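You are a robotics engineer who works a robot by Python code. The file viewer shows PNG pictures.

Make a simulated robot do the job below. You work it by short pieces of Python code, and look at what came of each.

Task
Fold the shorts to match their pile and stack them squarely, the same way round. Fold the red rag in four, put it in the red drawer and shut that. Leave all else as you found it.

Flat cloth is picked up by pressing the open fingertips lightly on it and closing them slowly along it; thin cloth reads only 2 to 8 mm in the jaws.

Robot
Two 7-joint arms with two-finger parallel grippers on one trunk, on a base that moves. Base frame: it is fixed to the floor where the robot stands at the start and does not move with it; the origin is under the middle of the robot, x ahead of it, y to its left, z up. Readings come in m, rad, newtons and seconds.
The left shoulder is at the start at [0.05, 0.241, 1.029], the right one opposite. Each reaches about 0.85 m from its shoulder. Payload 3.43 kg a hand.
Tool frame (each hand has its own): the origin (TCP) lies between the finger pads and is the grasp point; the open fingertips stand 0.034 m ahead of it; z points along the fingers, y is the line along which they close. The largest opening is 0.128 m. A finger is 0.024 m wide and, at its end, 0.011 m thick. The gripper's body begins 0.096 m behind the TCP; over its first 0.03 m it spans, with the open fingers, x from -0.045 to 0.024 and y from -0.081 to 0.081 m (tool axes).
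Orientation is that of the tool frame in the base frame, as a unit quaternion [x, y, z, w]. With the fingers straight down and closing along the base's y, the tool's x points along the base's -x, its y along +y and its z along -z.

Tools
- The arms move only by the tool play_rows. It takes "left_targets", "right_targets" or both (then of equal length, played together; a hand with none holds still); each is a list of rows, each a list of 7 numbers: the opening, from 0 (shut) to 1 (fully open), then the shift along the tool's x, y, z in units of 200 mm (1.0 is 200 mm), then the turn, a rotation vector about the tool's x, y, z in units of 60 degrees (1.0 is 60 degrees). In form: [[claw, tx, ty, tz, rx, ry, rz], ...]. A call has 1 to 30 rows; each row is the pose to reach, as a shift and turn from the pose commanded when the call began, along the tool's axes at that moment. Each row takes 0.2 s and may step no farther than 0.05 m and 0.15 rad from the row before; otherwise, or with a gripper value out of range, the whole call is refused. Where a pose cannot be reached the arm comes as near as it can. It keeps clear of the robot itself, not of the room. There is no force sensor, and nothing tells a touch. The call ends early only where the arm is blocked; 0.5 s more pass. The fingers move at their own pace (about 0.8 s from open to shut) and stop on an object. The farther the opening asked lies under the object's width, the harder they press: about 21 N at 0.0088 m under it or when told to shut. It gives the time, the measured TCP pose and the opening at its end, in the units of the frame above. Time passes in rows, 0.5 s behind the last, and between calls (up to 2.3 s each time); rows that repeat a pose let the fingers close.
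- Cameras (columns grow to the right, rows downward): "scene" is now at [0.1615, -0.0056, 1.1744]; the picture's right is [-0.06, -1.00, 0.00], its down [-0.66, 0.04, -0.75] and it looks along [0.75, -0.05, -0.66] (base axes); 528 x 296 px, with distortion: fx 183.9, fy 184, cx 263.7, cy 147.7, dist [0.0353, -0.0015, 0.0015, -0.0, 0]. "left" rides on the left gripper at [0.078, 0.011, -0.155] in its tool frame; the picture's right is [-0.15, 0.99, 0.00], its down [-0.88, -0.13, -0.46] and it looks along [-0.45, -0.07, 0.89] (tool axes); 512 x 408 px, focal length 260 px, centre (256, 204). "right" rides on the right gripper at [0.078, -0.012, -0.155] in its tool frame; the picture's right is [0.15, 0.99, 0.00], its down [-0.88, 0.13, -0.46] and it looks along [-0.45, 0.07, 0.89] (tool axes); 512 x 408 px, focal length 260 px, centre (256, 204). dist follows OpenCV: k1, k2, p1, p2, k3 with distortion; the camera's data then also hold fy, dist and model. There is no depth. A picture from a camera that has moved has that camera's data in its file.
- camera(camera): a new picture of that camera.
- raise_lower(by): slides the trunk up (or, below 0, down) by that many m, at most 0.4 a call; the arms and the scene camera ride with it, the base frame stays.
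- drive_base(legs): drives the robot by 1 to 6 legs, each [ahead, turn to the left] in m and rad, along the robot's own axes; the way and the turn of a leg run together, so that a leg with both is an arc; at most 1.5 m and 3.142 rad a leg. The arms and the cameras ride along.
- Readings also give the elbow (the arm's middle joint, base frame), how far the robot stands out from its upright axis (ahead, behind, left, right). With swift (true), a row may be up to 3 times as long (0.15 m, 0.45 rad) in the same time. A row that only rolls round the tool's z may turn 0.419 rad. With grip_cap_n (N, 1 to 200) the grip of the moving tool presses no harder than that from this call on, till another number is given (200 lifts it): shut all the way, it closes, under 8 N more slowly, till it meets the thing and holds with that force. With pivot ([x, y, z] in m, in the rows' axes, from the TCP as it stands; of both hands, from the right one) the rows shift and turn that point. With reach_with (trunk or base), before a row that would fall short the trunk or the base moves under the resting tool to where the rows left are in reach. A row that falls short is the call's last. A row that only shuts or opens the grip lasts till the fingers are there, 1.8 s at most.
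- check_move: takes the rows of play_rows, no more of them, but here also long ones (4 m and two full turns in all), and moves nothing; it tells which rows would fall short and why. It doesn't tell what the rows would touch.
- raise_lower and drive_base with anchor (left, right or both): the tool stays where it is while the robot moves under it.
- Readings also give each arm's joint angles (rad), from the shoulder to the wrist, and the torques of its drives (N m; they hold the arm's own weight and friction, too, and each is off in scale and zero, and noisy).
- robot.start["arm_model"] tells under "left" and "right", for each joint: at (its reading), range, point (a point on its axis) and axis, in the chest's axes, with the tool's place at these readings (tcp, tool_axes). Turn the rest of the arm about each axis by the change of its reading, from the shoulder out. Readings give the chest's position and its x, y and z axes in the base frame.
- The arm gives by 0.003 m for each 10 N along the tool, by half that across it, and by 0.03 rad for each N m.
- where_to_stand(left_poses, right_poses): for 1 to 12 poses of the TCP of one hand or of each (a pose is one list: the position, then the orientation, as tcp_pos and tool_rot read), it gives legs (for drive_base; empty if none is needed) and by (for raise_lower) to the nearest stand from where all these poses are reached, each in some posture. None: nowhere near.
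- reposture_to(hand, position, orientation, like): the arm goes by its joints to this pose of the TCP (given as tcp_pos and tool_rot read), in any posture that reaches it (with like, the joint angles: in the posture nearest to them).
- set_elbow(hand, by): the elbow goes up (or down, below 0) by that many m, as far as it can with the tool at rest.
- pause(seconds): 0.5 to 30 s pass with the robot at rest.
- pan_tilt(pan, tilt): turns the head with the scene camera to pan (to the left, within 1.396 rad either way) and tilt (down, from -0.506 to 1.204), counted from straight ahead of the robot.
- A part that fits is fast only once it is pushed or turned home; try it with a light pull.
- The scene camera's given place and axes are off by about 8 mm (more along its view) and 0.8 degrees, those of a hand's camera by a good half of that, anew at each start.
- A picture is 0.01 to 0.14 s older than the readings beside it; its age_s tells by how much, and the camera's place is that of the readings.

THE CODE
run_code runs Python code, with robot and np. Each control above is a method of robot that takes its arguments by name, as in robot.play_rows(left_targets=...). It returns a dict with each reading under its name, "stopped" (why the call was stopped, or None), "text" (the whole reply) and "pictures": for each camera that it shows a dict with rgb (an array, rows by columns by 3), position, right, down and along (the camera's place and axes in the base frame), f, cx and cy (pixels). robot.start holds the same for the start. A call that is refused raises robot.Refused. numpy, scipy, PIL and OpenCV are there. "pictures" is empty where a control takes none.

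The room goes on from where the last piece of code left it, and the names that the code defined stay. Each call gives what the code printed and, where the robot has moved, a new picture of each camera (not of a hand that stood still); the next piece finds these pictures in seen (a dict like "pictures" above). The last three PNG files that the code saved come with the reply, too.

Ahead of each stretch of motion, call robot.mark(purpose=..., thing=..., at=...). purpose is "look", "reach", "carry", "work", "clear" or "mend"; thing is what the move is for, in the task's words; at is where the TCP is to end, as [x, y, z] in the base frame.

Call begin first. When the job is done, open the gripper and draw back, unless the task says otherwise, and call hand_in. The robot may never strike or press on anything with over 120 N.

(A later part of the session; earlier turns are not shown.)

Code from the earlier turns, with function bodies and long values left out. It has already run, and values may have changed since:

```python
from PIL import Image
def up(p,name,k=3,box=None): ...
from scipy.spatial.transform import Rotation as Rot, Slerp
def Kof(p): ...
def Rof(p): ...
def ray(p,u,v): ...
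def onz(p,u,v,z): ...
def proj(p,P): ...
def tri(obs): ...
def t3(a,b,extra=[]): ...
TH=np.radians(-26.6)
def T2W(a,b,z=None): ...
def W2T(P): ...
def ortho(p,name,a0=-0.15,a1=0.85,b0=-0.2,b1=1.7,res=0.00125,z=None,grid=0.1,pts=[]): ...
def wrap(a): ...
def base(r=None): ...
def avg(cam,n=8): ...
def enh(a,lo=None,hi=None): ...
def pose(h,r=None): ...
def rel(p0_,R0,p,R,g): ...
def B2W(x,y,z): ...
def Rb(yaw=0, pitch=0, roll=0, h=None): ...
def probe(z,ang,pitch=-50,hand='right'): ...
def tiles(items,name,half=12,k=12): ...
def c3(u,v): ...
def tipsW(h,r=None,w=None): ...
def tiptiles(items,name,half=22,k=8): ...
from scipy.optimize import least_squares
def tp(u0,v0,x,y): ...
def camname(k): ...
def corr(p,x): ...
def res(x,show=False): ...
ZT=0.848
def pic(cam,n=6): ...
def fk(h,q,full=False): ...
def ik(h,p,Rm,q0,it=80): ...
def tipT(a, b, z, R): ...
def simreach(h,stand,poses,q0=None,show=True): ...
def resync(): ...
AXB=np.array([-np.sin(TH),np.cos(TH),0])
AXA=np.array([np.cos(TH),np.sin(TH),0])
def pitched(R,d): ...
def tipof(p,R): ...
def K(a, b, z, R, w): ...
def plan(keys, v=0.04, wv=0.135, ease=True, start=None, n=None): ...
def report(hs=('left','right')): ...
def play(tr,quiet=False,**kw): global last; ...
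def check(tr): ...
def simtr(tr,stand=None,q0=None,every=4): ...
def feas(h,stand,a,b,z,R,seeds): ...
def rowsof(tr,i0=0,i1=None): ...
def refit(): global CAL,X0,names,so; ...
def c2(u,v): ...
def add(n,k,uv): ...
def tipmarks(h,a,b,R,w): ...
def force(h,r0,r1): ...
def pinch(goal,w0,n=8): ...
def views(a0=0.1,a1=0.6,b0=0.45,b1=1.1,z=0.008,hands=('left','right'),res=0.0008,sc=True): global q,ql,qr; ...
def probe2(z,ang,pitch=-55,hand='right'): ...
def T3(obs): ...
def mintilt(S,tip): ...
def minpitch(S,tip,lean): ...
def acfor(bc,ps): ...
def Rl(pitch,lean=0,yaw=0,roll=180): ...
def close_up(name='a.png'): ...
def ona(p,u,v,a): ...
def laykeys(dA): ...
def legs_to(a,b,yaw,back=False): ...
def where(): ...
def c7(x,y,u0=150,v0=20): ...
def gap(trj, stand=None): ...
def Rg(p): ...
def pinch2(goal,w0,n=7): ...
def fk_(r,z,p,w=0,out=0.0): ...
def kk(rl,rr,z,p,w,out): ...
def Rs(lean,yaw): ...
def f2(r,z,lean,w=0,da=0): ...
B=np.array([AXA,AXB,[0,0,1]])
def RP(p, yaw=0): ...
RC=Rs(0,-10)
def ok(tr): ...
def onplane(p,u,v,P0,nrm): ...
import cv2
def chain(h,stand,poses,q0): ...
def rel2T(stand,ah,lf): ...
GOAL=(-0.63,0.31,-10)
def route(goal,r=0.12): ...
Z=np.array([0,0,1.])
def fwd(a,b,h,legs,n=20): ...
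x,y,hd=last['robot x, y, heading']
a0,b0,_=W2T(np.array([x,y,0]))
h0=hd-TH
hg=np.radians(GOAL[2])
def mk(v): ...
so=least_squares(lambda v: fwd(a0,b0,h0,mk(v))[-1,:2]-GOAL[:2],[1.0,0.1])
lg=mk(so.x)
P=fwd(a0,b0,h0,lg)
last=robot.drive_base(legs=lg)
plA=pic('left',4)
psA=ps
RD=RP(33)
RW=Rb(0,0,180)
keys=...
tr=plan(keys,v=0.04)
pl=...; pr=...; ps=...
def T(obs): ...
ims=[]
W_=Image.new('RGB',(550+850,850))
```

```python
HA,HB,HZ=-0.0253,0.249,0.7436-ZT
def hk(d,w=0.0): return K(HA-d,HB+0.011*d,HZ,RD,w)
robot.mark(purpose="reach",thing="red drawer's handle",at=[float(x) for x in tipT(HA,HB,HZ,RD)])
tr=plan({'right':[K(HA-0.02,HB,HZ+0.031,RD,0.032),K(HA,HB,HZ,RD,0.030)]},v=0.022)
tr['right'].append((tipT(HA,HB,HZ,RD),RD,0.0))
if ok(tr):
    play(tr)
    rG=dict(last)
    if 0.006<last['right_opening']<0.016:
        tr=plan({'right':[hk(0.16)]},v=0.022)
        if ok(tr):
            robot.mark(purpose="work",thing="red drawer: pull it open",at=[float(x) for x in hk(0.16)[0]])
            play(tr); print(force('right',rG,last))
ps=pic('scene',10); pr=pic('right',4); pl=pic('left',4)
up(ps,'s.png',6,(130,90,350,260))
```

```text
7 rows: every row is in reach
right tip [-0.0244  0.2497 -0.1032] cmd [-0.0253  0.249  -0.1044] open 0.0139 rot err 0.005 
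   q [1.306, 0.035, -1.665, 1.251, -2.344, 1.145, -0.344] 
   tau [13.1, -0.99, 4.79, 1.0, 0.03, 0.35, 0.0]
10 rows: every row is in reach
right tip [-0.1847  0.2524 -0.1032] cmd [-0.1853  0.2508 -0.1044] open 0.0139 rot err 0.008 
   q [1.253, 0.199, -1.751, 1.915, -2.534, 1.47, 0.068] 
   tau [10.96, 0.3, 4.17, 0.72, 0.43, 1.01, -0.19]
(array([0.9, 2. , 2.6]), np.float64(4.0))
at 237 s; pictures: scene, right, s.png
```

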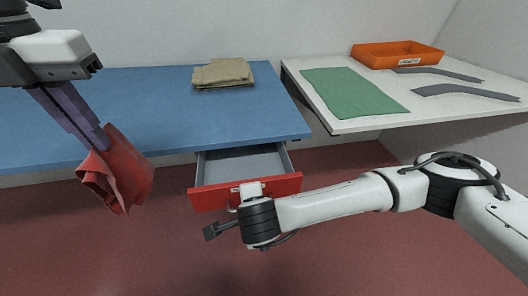

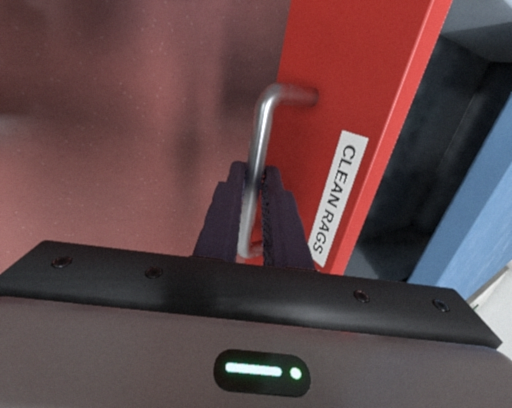

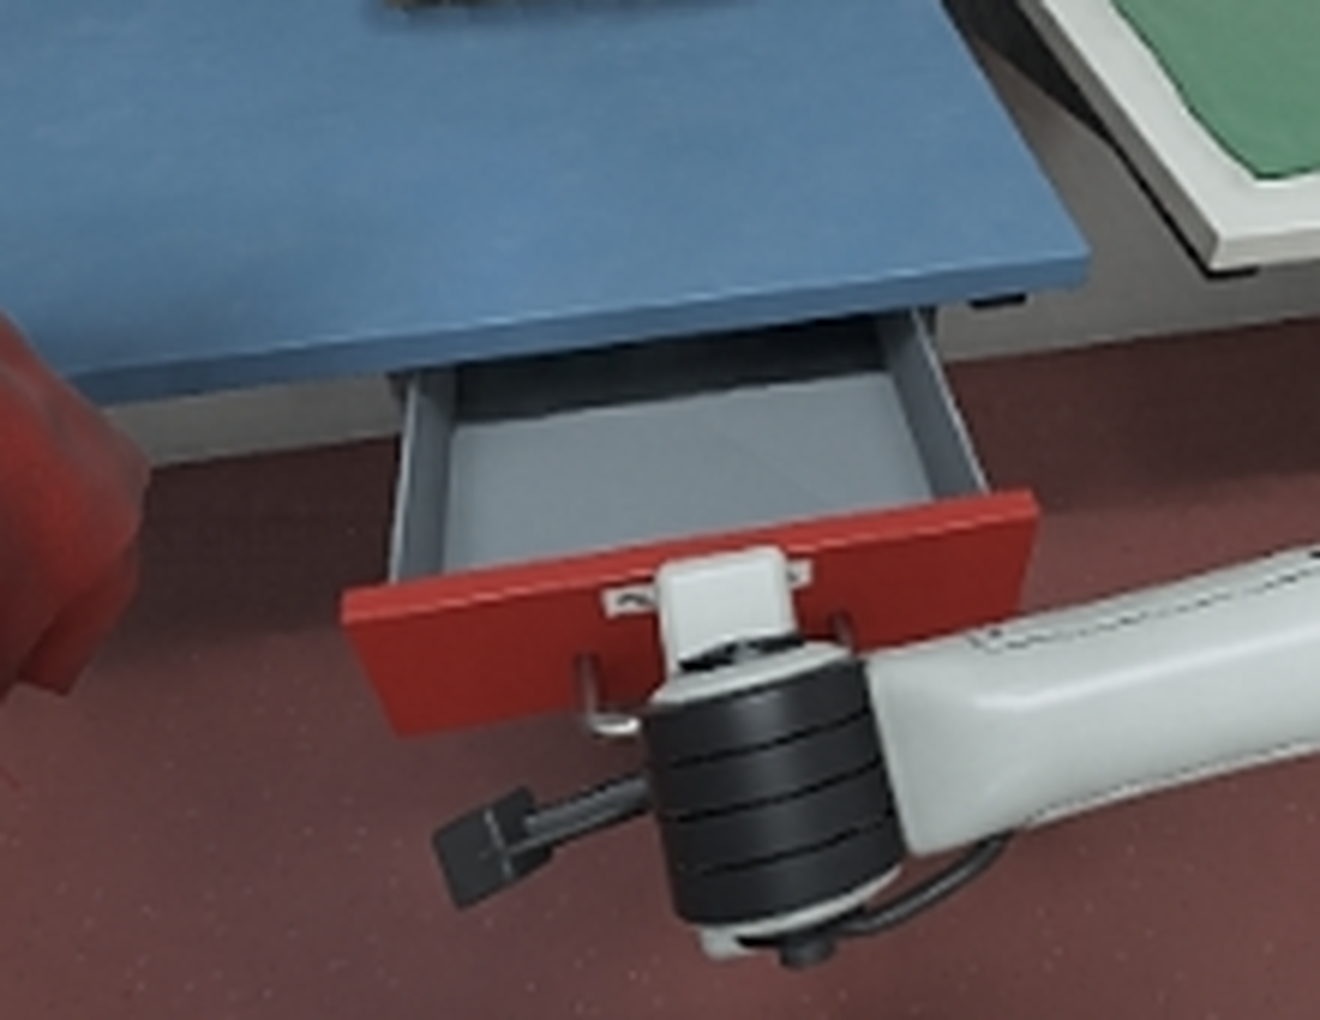

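```python
ps=pic('scene',20)
m=np.array(ps['rgb'],float)[132:200,185:310]
m=np.clip((m/200.)**0.5,0,1)*255
Image.fromarray(cv2.resize(m.astype(np.float32),None,fx=11,fy=11,interpolation=cv2.INTER_CUBIC).clip(0,255).astype(np.uint8)).save('s.png')
pr=pic('right',10)
m=np.clip((np.array(pr['rgb'],float)/220.)**0.5,0,1)*255
Image.fromarray(m.astype(np.uint8)).crop((300,0,512,300)).resize((848,1200),Image.BICUBIC).save('r.png')
AXA_=np.array(AXA); AXB_=np.array(AXB)
def pa(p,u,v,a): return np.round(W2T(onplane(p,u,v,T2W(a,0.25,0),AXA_)),4)
def pb(p,u,v,b): return np.round(W2T(onplane(p,u,v,T2W(0,b,0),AXB_)),4)
def pz(p,u,v,z): return np.round(W2T(onplane(p,u,v,np.array([0,0,z]),Z)),4)
f_=lambda x,y:(130+x/6-0.5,90+y/6-0.5)
af=0.0055-0.16
for nm,xy in {'front top L':(343,619),'front top R':(1038,515),'front low L':(398,738)}.items(): print(nm,pa(ps,*f_(*xy),af))
zt=pa(ps,*f_(343,619),af)[2]
for nm,xy in {'top back L':(343,595),'top back R':(1030,490)}.items(): print(nm,pz(ps,*f_(*xy),zt))
for z_ in (0.81,0.80,0.79,0.78):
    print(z_,[pz(ps,*f_(*xy),z_)[:2].tolist() for xy in [(415,378),(393,578),(917,312),(985,490)]])
for z_ in (0.73,0.72,0.71,0.70):
    print(z_,[pz(ps,*f_(*xy),z_)[:2].tolist() for xy in [(455,425),(443,568),(892,372),(935,497)]])
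```

```text
front top L [-0.1545  0.414   0.8275]
front top R [-0.1545  0.086   0.817 ]
front low L [-0.1545  0.4157  0.7207]
top back L [-0.1415  0.4152  0.8275]
top back R [-0.1465  0.0888  0.8275]
0.81 [[0.0145, 0.3956], [-0.1231, 0.3989], [0.0123, 0.1002], [-0.1288, 0.1041]]
0.8 [[0.0254, 0.3984], [-0.1153, 0.4018], [0.0232, 0.0963], [-0.1211, 0.1004]]
0.79 [[0.0363, 0.4012], [-0.1075, 0.4047], [0.034, 0.0925], [-0.1135, 0.0966]]
0.78 [[0.0471, 0.404], [-0.0998, 0.4076], [0.0448, 0.0887], [-0.1058, 0.0929]]
0.73 [[0.0522, 0.391], [-0.0598, 0.3949], [0.0429, 0.103], [-0.0668, 0.1055]]
0.72 [[0.0621, 0.3933], [-0.052, 0.3972], [0.0526, 0.0998], [-0.0592, 0.1024]]
0.71 [[0.072, 0.3955], [-0.0442, 0.3996], [0.0624, 0.0966], [-0.0515, 0.0992]]
0.7 [[0.0819, 0.3978], [-0.0364, 0.4019], [0.0721, 0.0934], [-0.0439, 0.096]]
at 237 s; pictures: s.png, r.png
```

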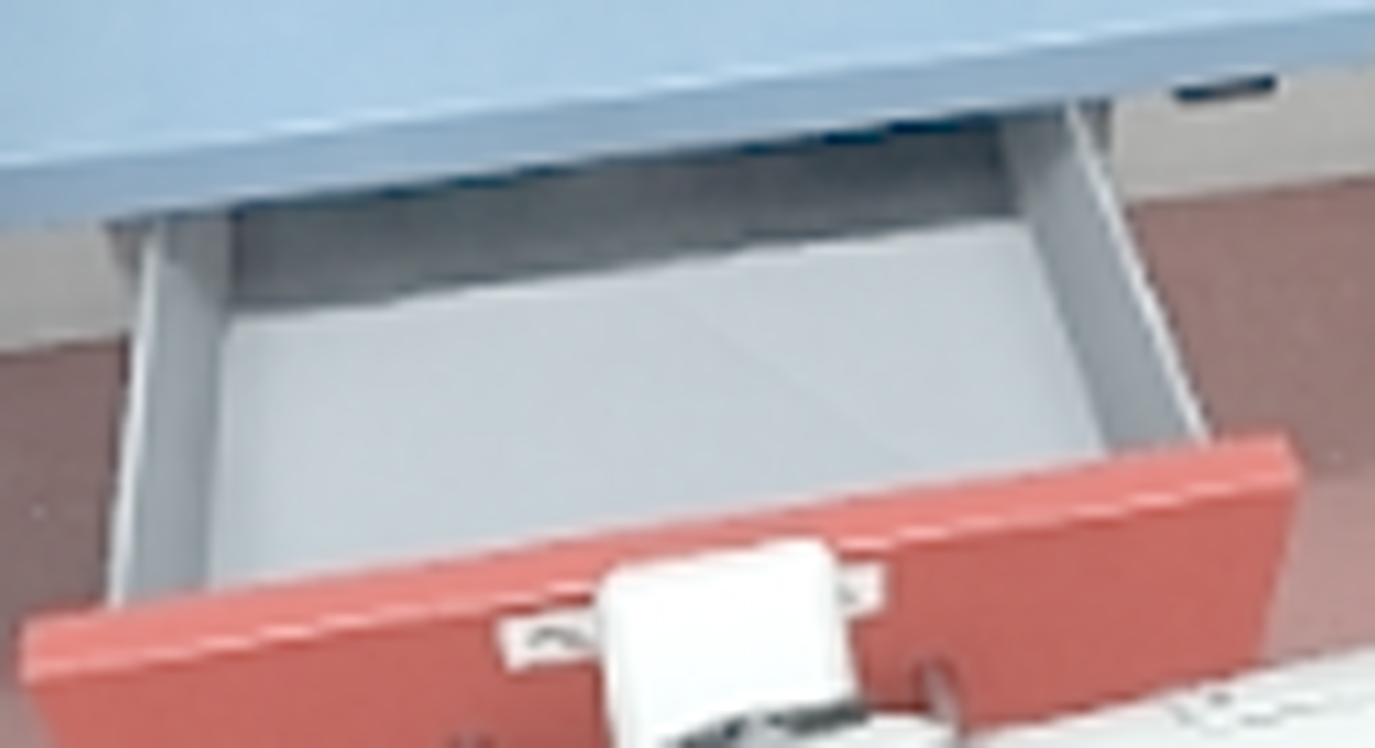

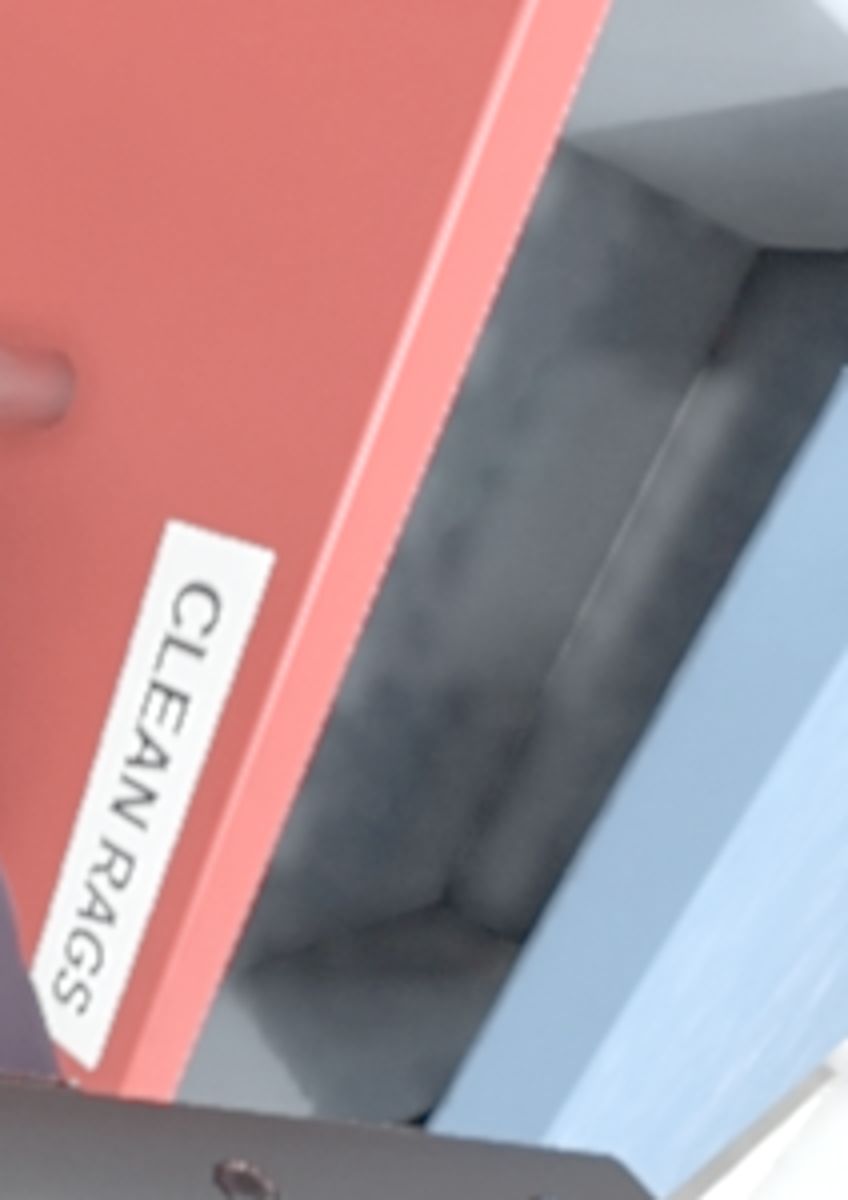

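```python
for z_ in (0.73,0.72,0.71,0.70):
    print(z_,pz(pr,489.6,62,z_),pz(pr,411,225,z_),'| shadow',pz(pr,440,35,z_),pz(pr,361,242,z_))
print(T([(pr,440,35),(ps,*f_(455,425))]), T([(pr,361,242),(ps,*f_(892,372))]))
print('front top edge (outer)',pa(pr,300+520/4,0,af),pa(pr,300+125/4,1080/4,af))
print('front bottom edge',pa(pr,290,0,af),pa(pr,278,80,af))
for z_ in (0.815,0.82): print('inner',pz(pr,300+610/4,0,z_),pz(pr,300+178/4,1095/4,z_),'outer',pz(pr,300+520/4,0,z_),pz(pr,300+125/4,1080/4,z_))
```

```text
0.73 [0.2017 0.3827 0.73  ] [0.2084 0.1085 0.73  ] | shadow [0.0399 0.3864 0.73  ] [0.0497 0.1126 0.73  ]
0.72 [0.231 0.386 0.72 ] [0.2381 0.0958 0.72  ] | shadow [0.0597 0.39   0.72  ] [0.0701 0.1001 0.72  ]
0.71 [0.2604 0.3893 0.71  ] [0.2679 0.083  0.71  ] | shadow [0.0796 0.3935 0.71  ] [0.0905 0.0876 0.71  ]
0.7 [0.2897 0.3926 0.7   ] [0.2976 0.0702 0.7   ] | shadow [0.0994 0.397  0.7   ] [0.1109 0.0751 0.7   ]
(array([0.0644, 0.3923, 0.7177]), [[0.7, -1.5], [0.4, -0.1]]) (array([0.0536, 0.1043, 0.7244]), [[-3.1, 1.7], [-1.1, -0.8]])
front top edge (outer) [-0.1545  0.3654  0.8175] [-0.1545  0.2034  0.8171]
front bottom edge [-0.1545  0.3736  0.7143] [-0.1545  0.321   0.7159]
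inner [-0.13    0.3712  0.815 ] [-0.1296  0.1883  0.815 ] outer [-0.1501  0.3666  0.815 ] [-0.1509  0.2003  0.815 ]
inner [-0.1398  0.3685  0.82  ] [-0.1395  0.1964  0.82  ] outer [-0.1588  0.3642  0.82  ] [-0.1595  0.2076  0.82  ]
at 237 s; pictures: none, as the robot has not moved
```

```python
r1=dict(last)
tr=plan({'right':[hk(0.245)]},v=0.018)
if ok(tr):
    robot.mark(purpose="work",thing="red drawer: pull it open",at=[float(x) for x in hk(0.245)[0]])
    play(tr); print(force('right',r1,last))
ps=pic('scene',16)
def inhand(p,tipW,R):
    q=dict(p); Ri=R.inv()
    q['position']=Ri.apply(np.array(p['position'])-tipW)
    for k in ('right','down','along'): q[k]=Ri.apply(np.array(p[k]))
    return q
hA=inhand(psA,T2W(-0.1895,0.2522,ZT+0.1808),Rot.from_euler('z',np.radians(-21.37))*RC)
hB=inhand(ps,T2W(-0.1599,0.5104,ZT+0.1697),RW)
def crop(p,box,k):
    m=np.array(p['rgb'],float)[box[1]:box[3],box[0]:box[2]]; m=np.clip((m/190.)**0.7,0,1)*255
    big=cv2.resize(m.astype(np.float32),None,fx=k,fy=k,interpolation=cv2.INTER_LANCZOS4)
    bl=cv2.GaussianBlur(big,(0,0),k); return np.clip(big+0.7*(big-bl),0,255).astype(np.uint8)
Image.fromarray(np.hstack([crop(psA,(210,105,280,230),9),crop(ps,(65,105,165,230),9)])).save('s.png')
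```

```text
7 rows: every row is in reach
right tip [-0.2696  0.2538 -0.1029] cmd [-0.2703  0.2517 -0.1044] open 0.0139 rot err 0.011 
   q [1.222, 0.182, -1.838, 2.159, -2.602, 1.658, 0.274] 
   tau [9.86, 1.11, 3.12, 1.91, 0.67, 1.18, -0.12]
(array([ 3.3,  3.2, -1. ]), np.float64(2.7))
at 239 s; pictures: scene, right, s.png
```

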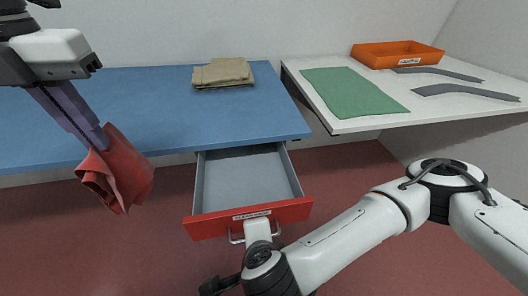

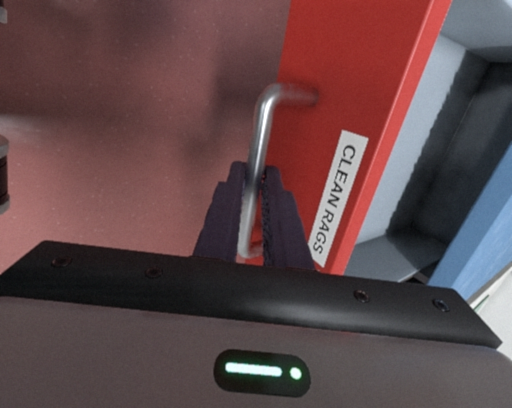

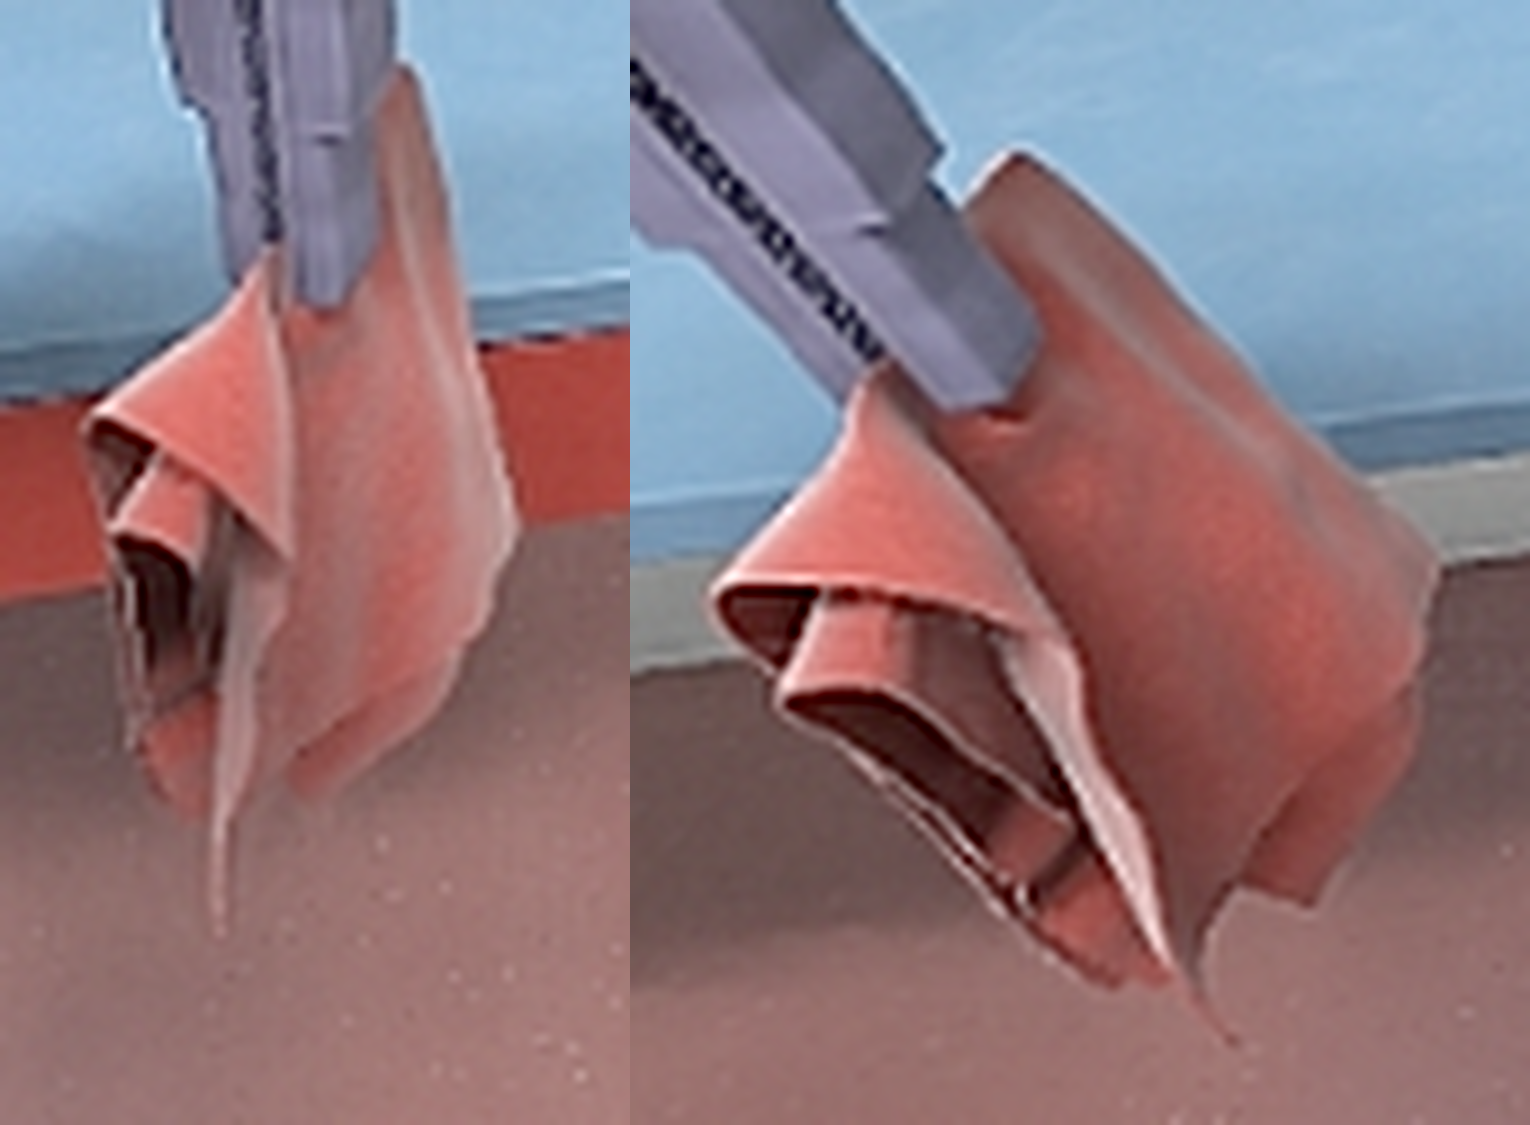

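```python
ZF=0.721-ZT
def RX(lean): return Rl(0,lean,0)
print(np.round(B@RX(-15).as_matrix(),2))
AR=-0.11
t1=plan({'left':[K(-0.135,0.40,0.155,RX(-2),0),K(-0.116,0.27,0.11,RX(-6),0),K(AR,0.19,0.062,RX(-10),0),K(AR,0.178,ZF+0.166,RX(-12),0)]},v=0.036)
st={'left':t1['left'][-1]}
rows2=[(0.184,0.156),(0.198,0.146),(0.216,0.134),(0.234,0.120),(0.250,0.105),(0.260,0.095)]
for i,(b_,z_) in enumerate(rows2):
    R_=RX(-12.5-0.5*i); t1['left'].append((tipT(AR,b_,ZF+z_,R_),R_,0.0))
print(len(t1['left']))
if ok(t1):
    robot.mark(purpose="carry",thing="red rag, into the red drawer",at=[float(x) for x in tipT(AR,0.335,ZF+0.011,RX(-15))])
    play(t1)
    ps=pic('scene',10); pl=pic('left',5); pr=pic('right',4)
    up(ps,'s.png',8,(175,110,325,240)); up(pl,'l.png',2.5,None)
```

```text
[[ 1.    0.   -0.  ]
 [ 0.   -0.97 -0.26]
 [-0.    0.26 -0.97]]
19
19 rows: every row is in reach
left tip [-0.1103  0.2604 -0.0321] cmd [-0.11   0.26  -0.032] open 0.0036 rot err 0.004 
   q [1.588, 0.504, -1.696, 1.517, -1.452, 1.213, 1.182] 
   tau [14.35, -0.5, 5.84, -0.22, 0.11, -0.35, 0.02]
Traceback (most recent call last):
  File "code98", line 15, in <module>
    up(ps,'s.png',8,(175,110,325,240)); up(pl,'l.png',2.5,None)
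                                        ~~^^^^^^^^^^^^^^^^^^^^^
  File "code1", line 12, in up
    Image.fromarray(a).resize((a.shape[1]*k,a.shape[0]*k),Image.LANCZOS).save(name)
    ~~~~~~~~~~~~~~~~~~~~~~~~~^^^^^^^^^^^^^^^^^^^^^^^^^^^^^^^^^^^^^^^^^^^
TypeError: 'float' object cannot be interpreted as an integer
at 243 s; pictures: scene, left, s.png
```

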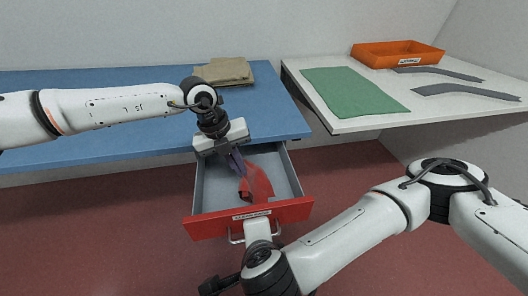

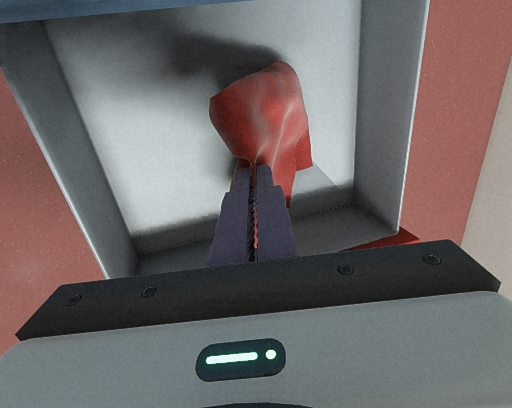

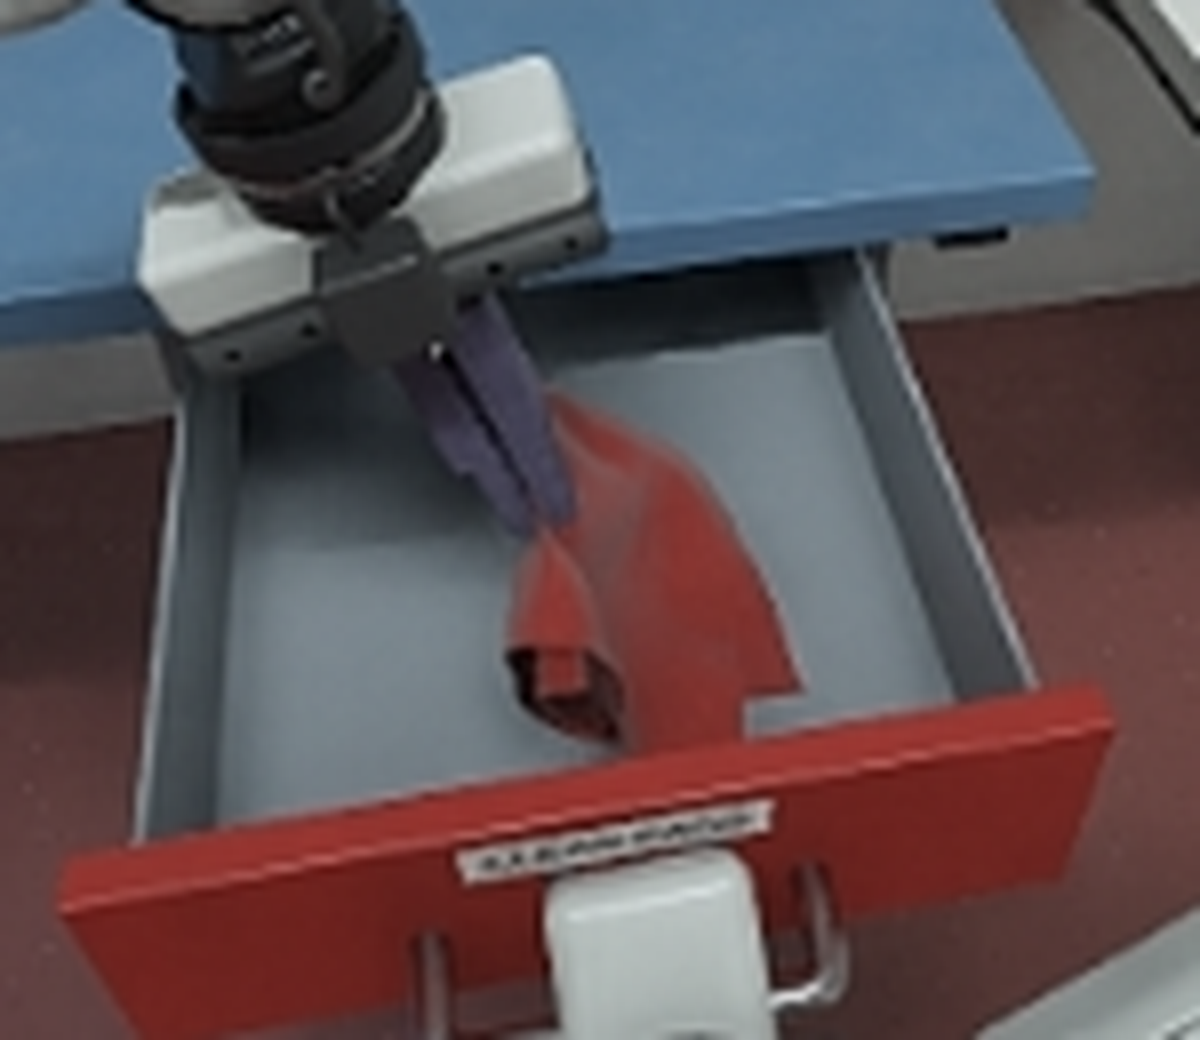

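```python
up(pl,'l.png',6,(190,45,345,230))
ortho(pl,'o.png',-0.25,0.03,0.10,0.38,0.0003,0.724,0.02)
up(pr,'r.png',4,(340,0,512,300))
```

```text
at 243 s; pictures: l.png, o.png, r.png
```

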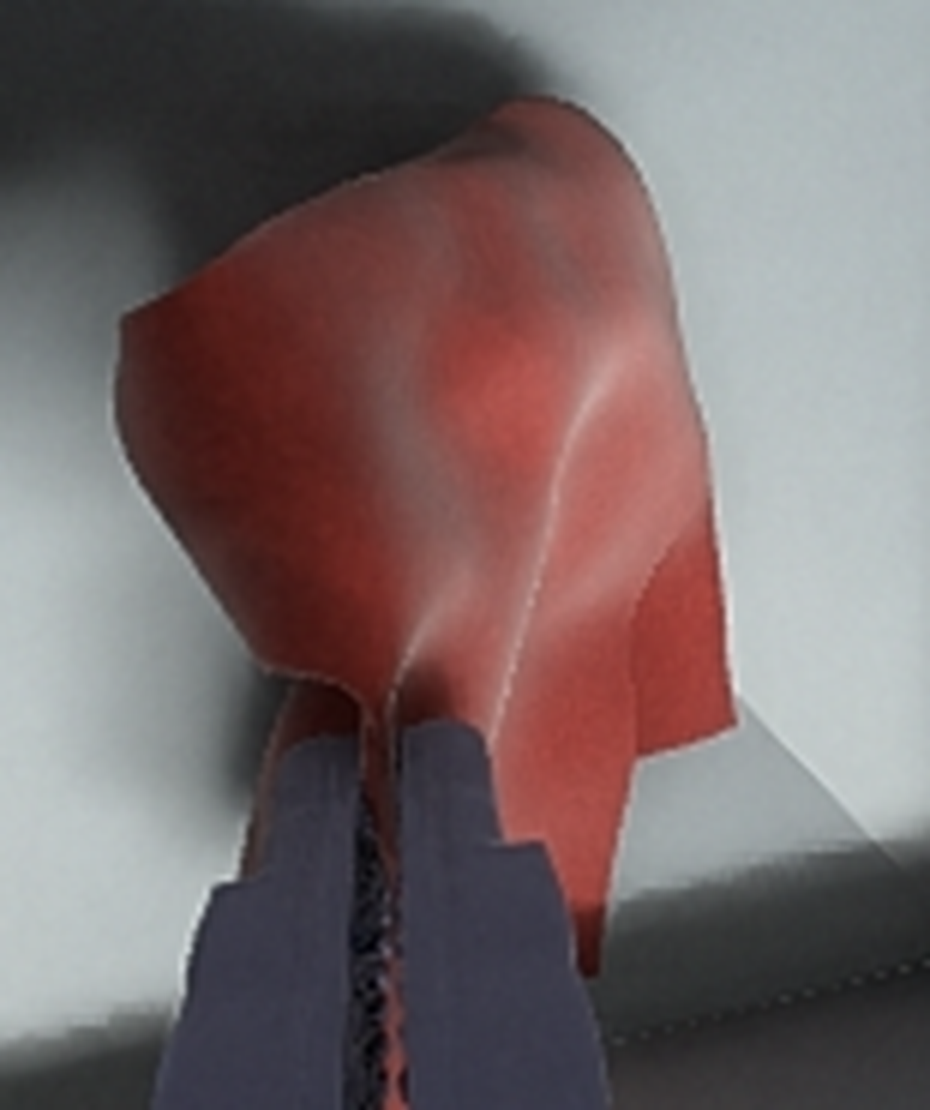

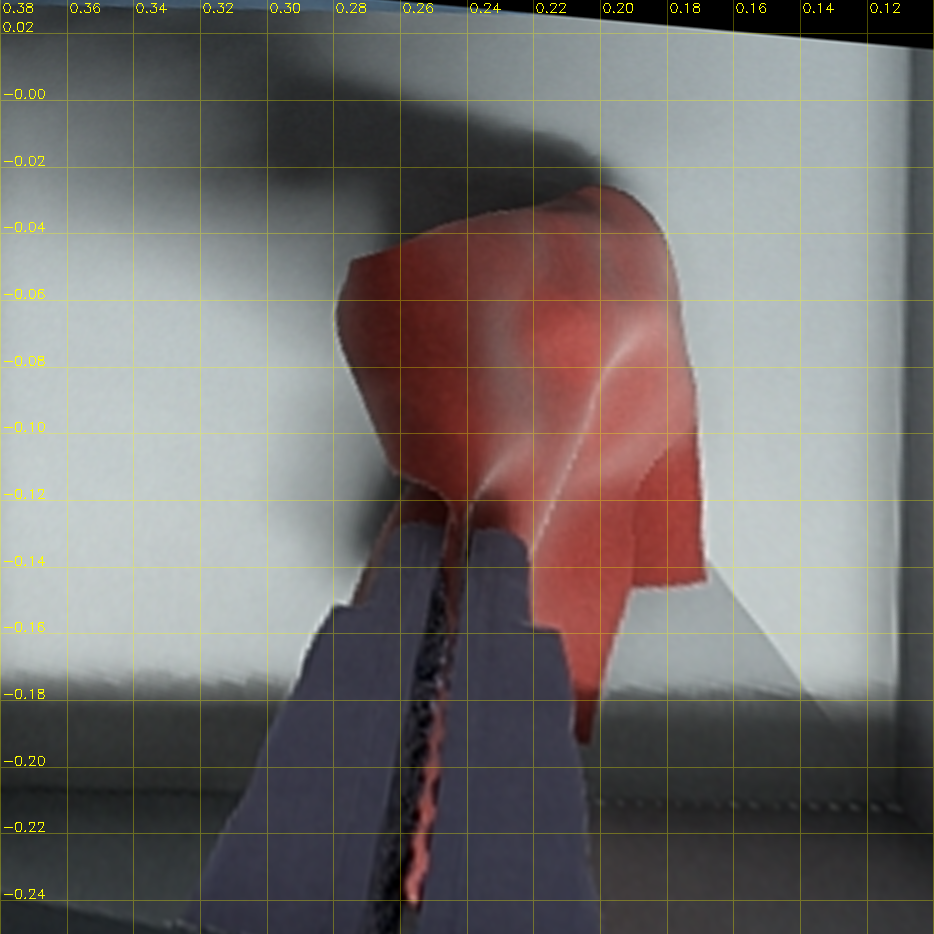

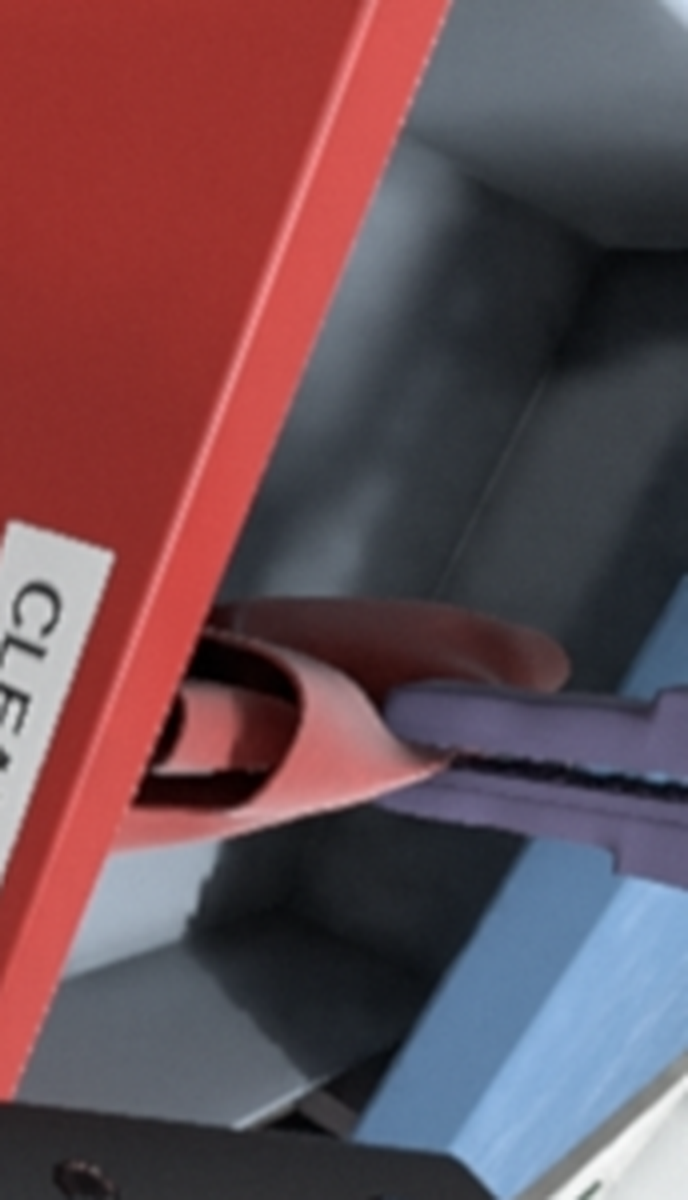

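```python
t2=plan({'left':[K(AR,0.290,ZF+0.062,RX(-16),0),K(AR,0.316,ZF+0.032,RX(-18),0),K(AR,0.332,ZF+0.013,RX(-18),0)]},v=0.018)
if ok(t2):
    r1=dict(last); play(t2); print(force('left',r1,last))
    ps=pic('scene',10); pl=pic('left',6)
    up(ps,'s.png',8,(175,110,325,240)); up(pl,'l.png',4,(180,30,460,280))
    ortho(pl,'o.png',-0.25,0.03,0.10,0.38,0.0003,0.728,0.02)
```

```text
9 rows: every row is in reach
left tip [-0.1098  0.3322 -0.1146] cmd [-0.11   0.332 -0.114] open 0.0036 rot err 0.003 
   q [1.424, 0.714, -1.737, 1.585, -1.524, 1.04, 1.023] 
   tau [12.85, 0.45, 5.48, 0.65, 0.11, -0.51, 0.05]
(array([ 1.9, -0.8,  0.5]), np.float64(2.2))
at 246 s; pictures: scene, left, s.png, l.png, o.png
```

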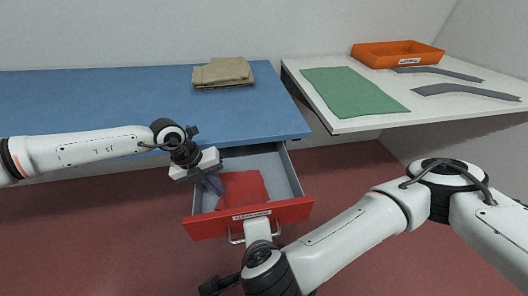

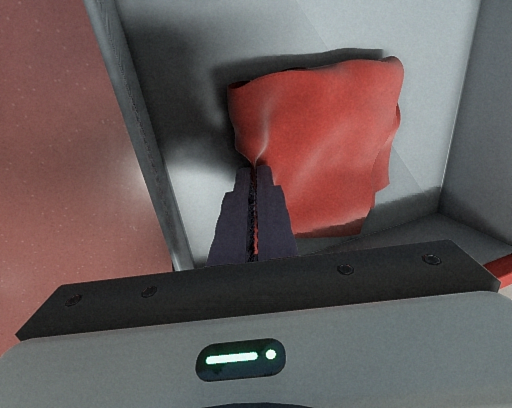

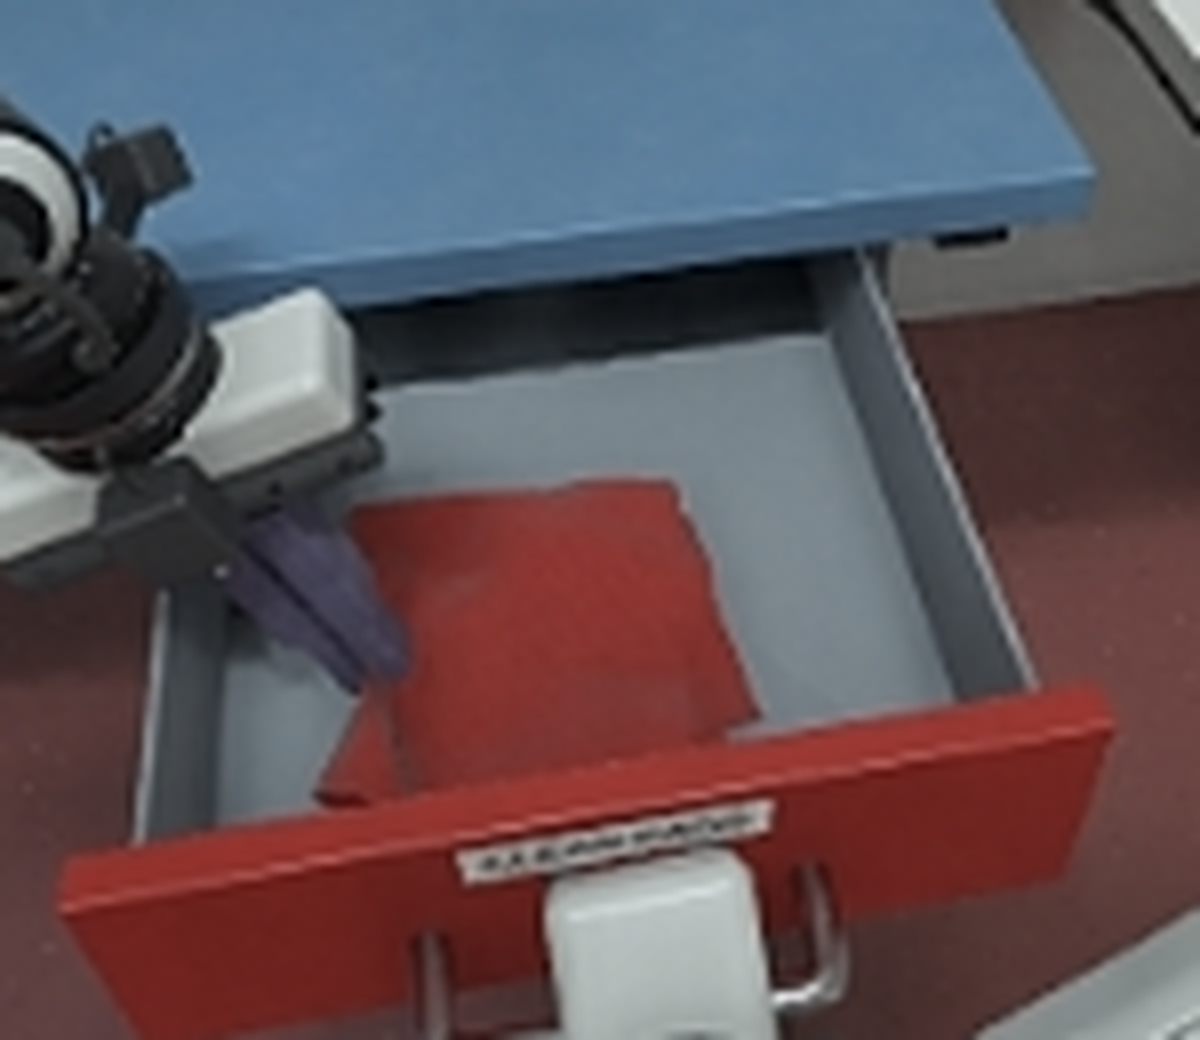

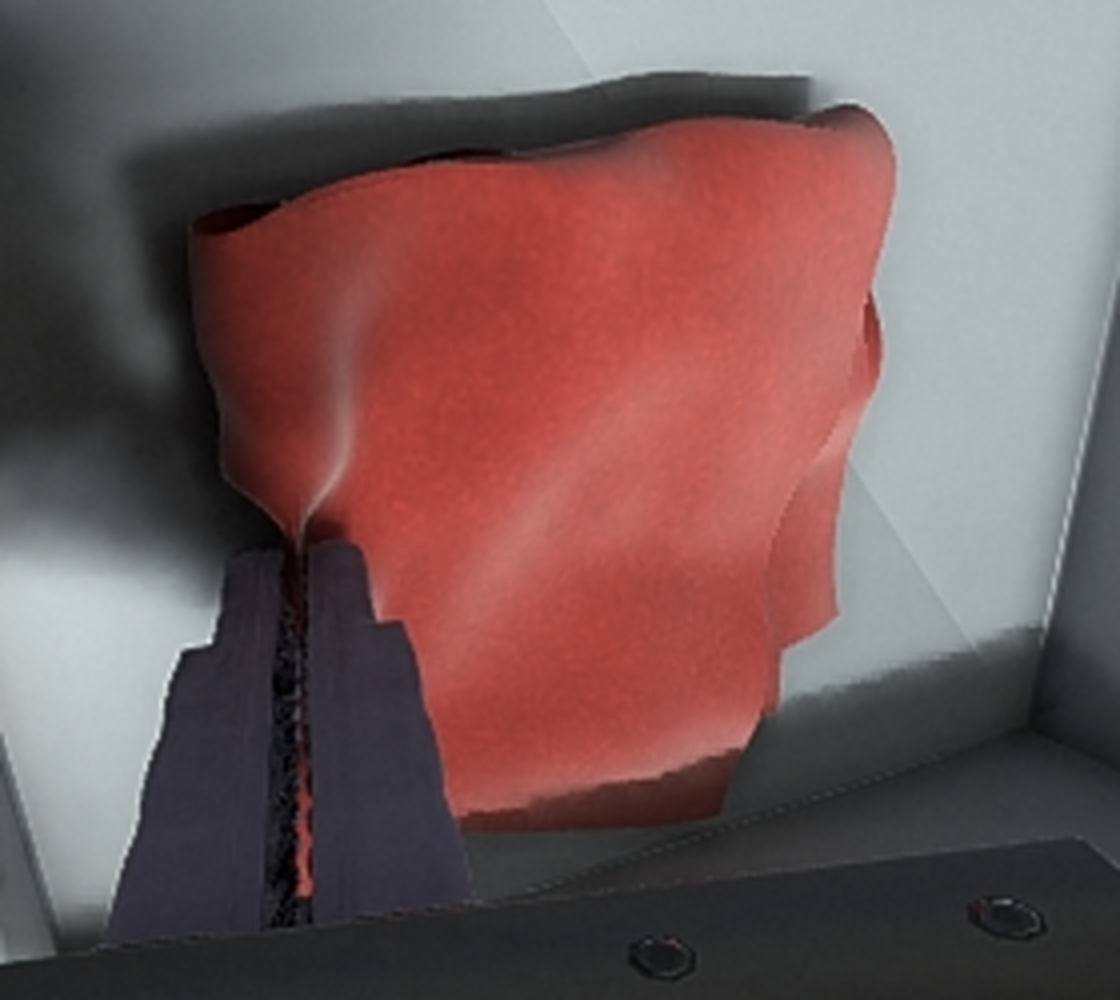

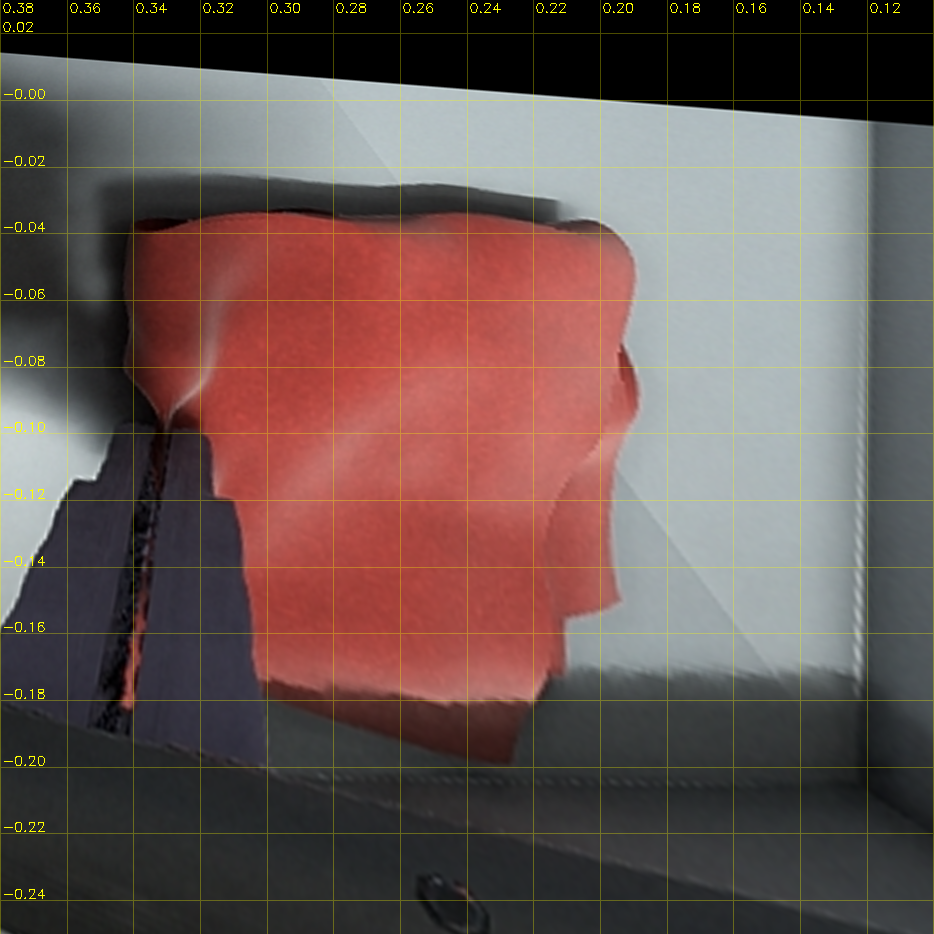

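```python
plB=pl
print('floor corner FR',T([(plB,438,212.5),(ps,0,0)][:1]+[(seen['left'],438,212.5)]) if False else '')
for z_ in (0.722,0.718,0.714,0.710):
    print(z_,'FR corner',pz(plB,437.5,212,z_),'right foot',pz(plB,458,110,z_),'left foot',pz(plB,197,262,z_),pz(plB,160,160,z_))
print('inner-top corner',T([(plB,180+838/4-.5,30+615/4-.5),(ps,175+762/8-.5,110+718/8-.5)]))
print('far right corner',T([(plB,180+885/4-.5,30+120/4-.5),(ps,175+675/8-.5,110+483/8-.5)]))
print('far left apex',T([(plB,180+192/4-.5,30+222/4-.5),(ps,175+352/8-.5,110+510/8-.5)]))
print(np.round(W2T(np.array(plB['position'])),3))
pr=pic('right',5); up(pr,'r.png',4,(340,0,512,300))
up(plB,'l.png',2,None)
```

```text
floor corner FR 
0.722 FR corner [-0.2122  0.1122  0.722 ] right foot [-0.0948  0.1113  0.722 ] left foot [-0.1755  0.3955  0.722 ] [-0.0782  0.3986  0.722 ]
0.718 FR corner [-0.2158  0.1068  0.718 ] right foot [-0.0961  0.1059  0.718 ] left foot [-0.1784  0.3958  0.718 ] [-0.0792  0.3989  0.718 ]
0.714 FR corner [-0.2194  0.1015  0.714 ] right foot [-0.0974  0.1005  0.714 ] left foot [-0.1813  0.3961  0.714 ] [-0.0801  0.3993  0.714 ]
0.71 FR corner [-0.223   0.0961  0.71  ] right foot [-0.0986  0.0951  0.71  ] left foot [-0.1842  0.3964  0.71  ] [-0.0811  0.3996  0.71  ]
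inner-top corner (array([-0.1565,  0.1843,  0.7177]), [[-0.1, 0.1], [0.0, -0.0]])
far right corner (array([-0.0399,  0.1982,  0.7322]), [[-0.4, 0.3], [0.0, -0.1]])
far left apex (array([-0.0358,  0.3421,  0.7425]), [[1.5, -0.9], [-0.3, 0.2]])
[-0.031  0.382  0.922]
at 246 s; pictures: r.png, l.png
```

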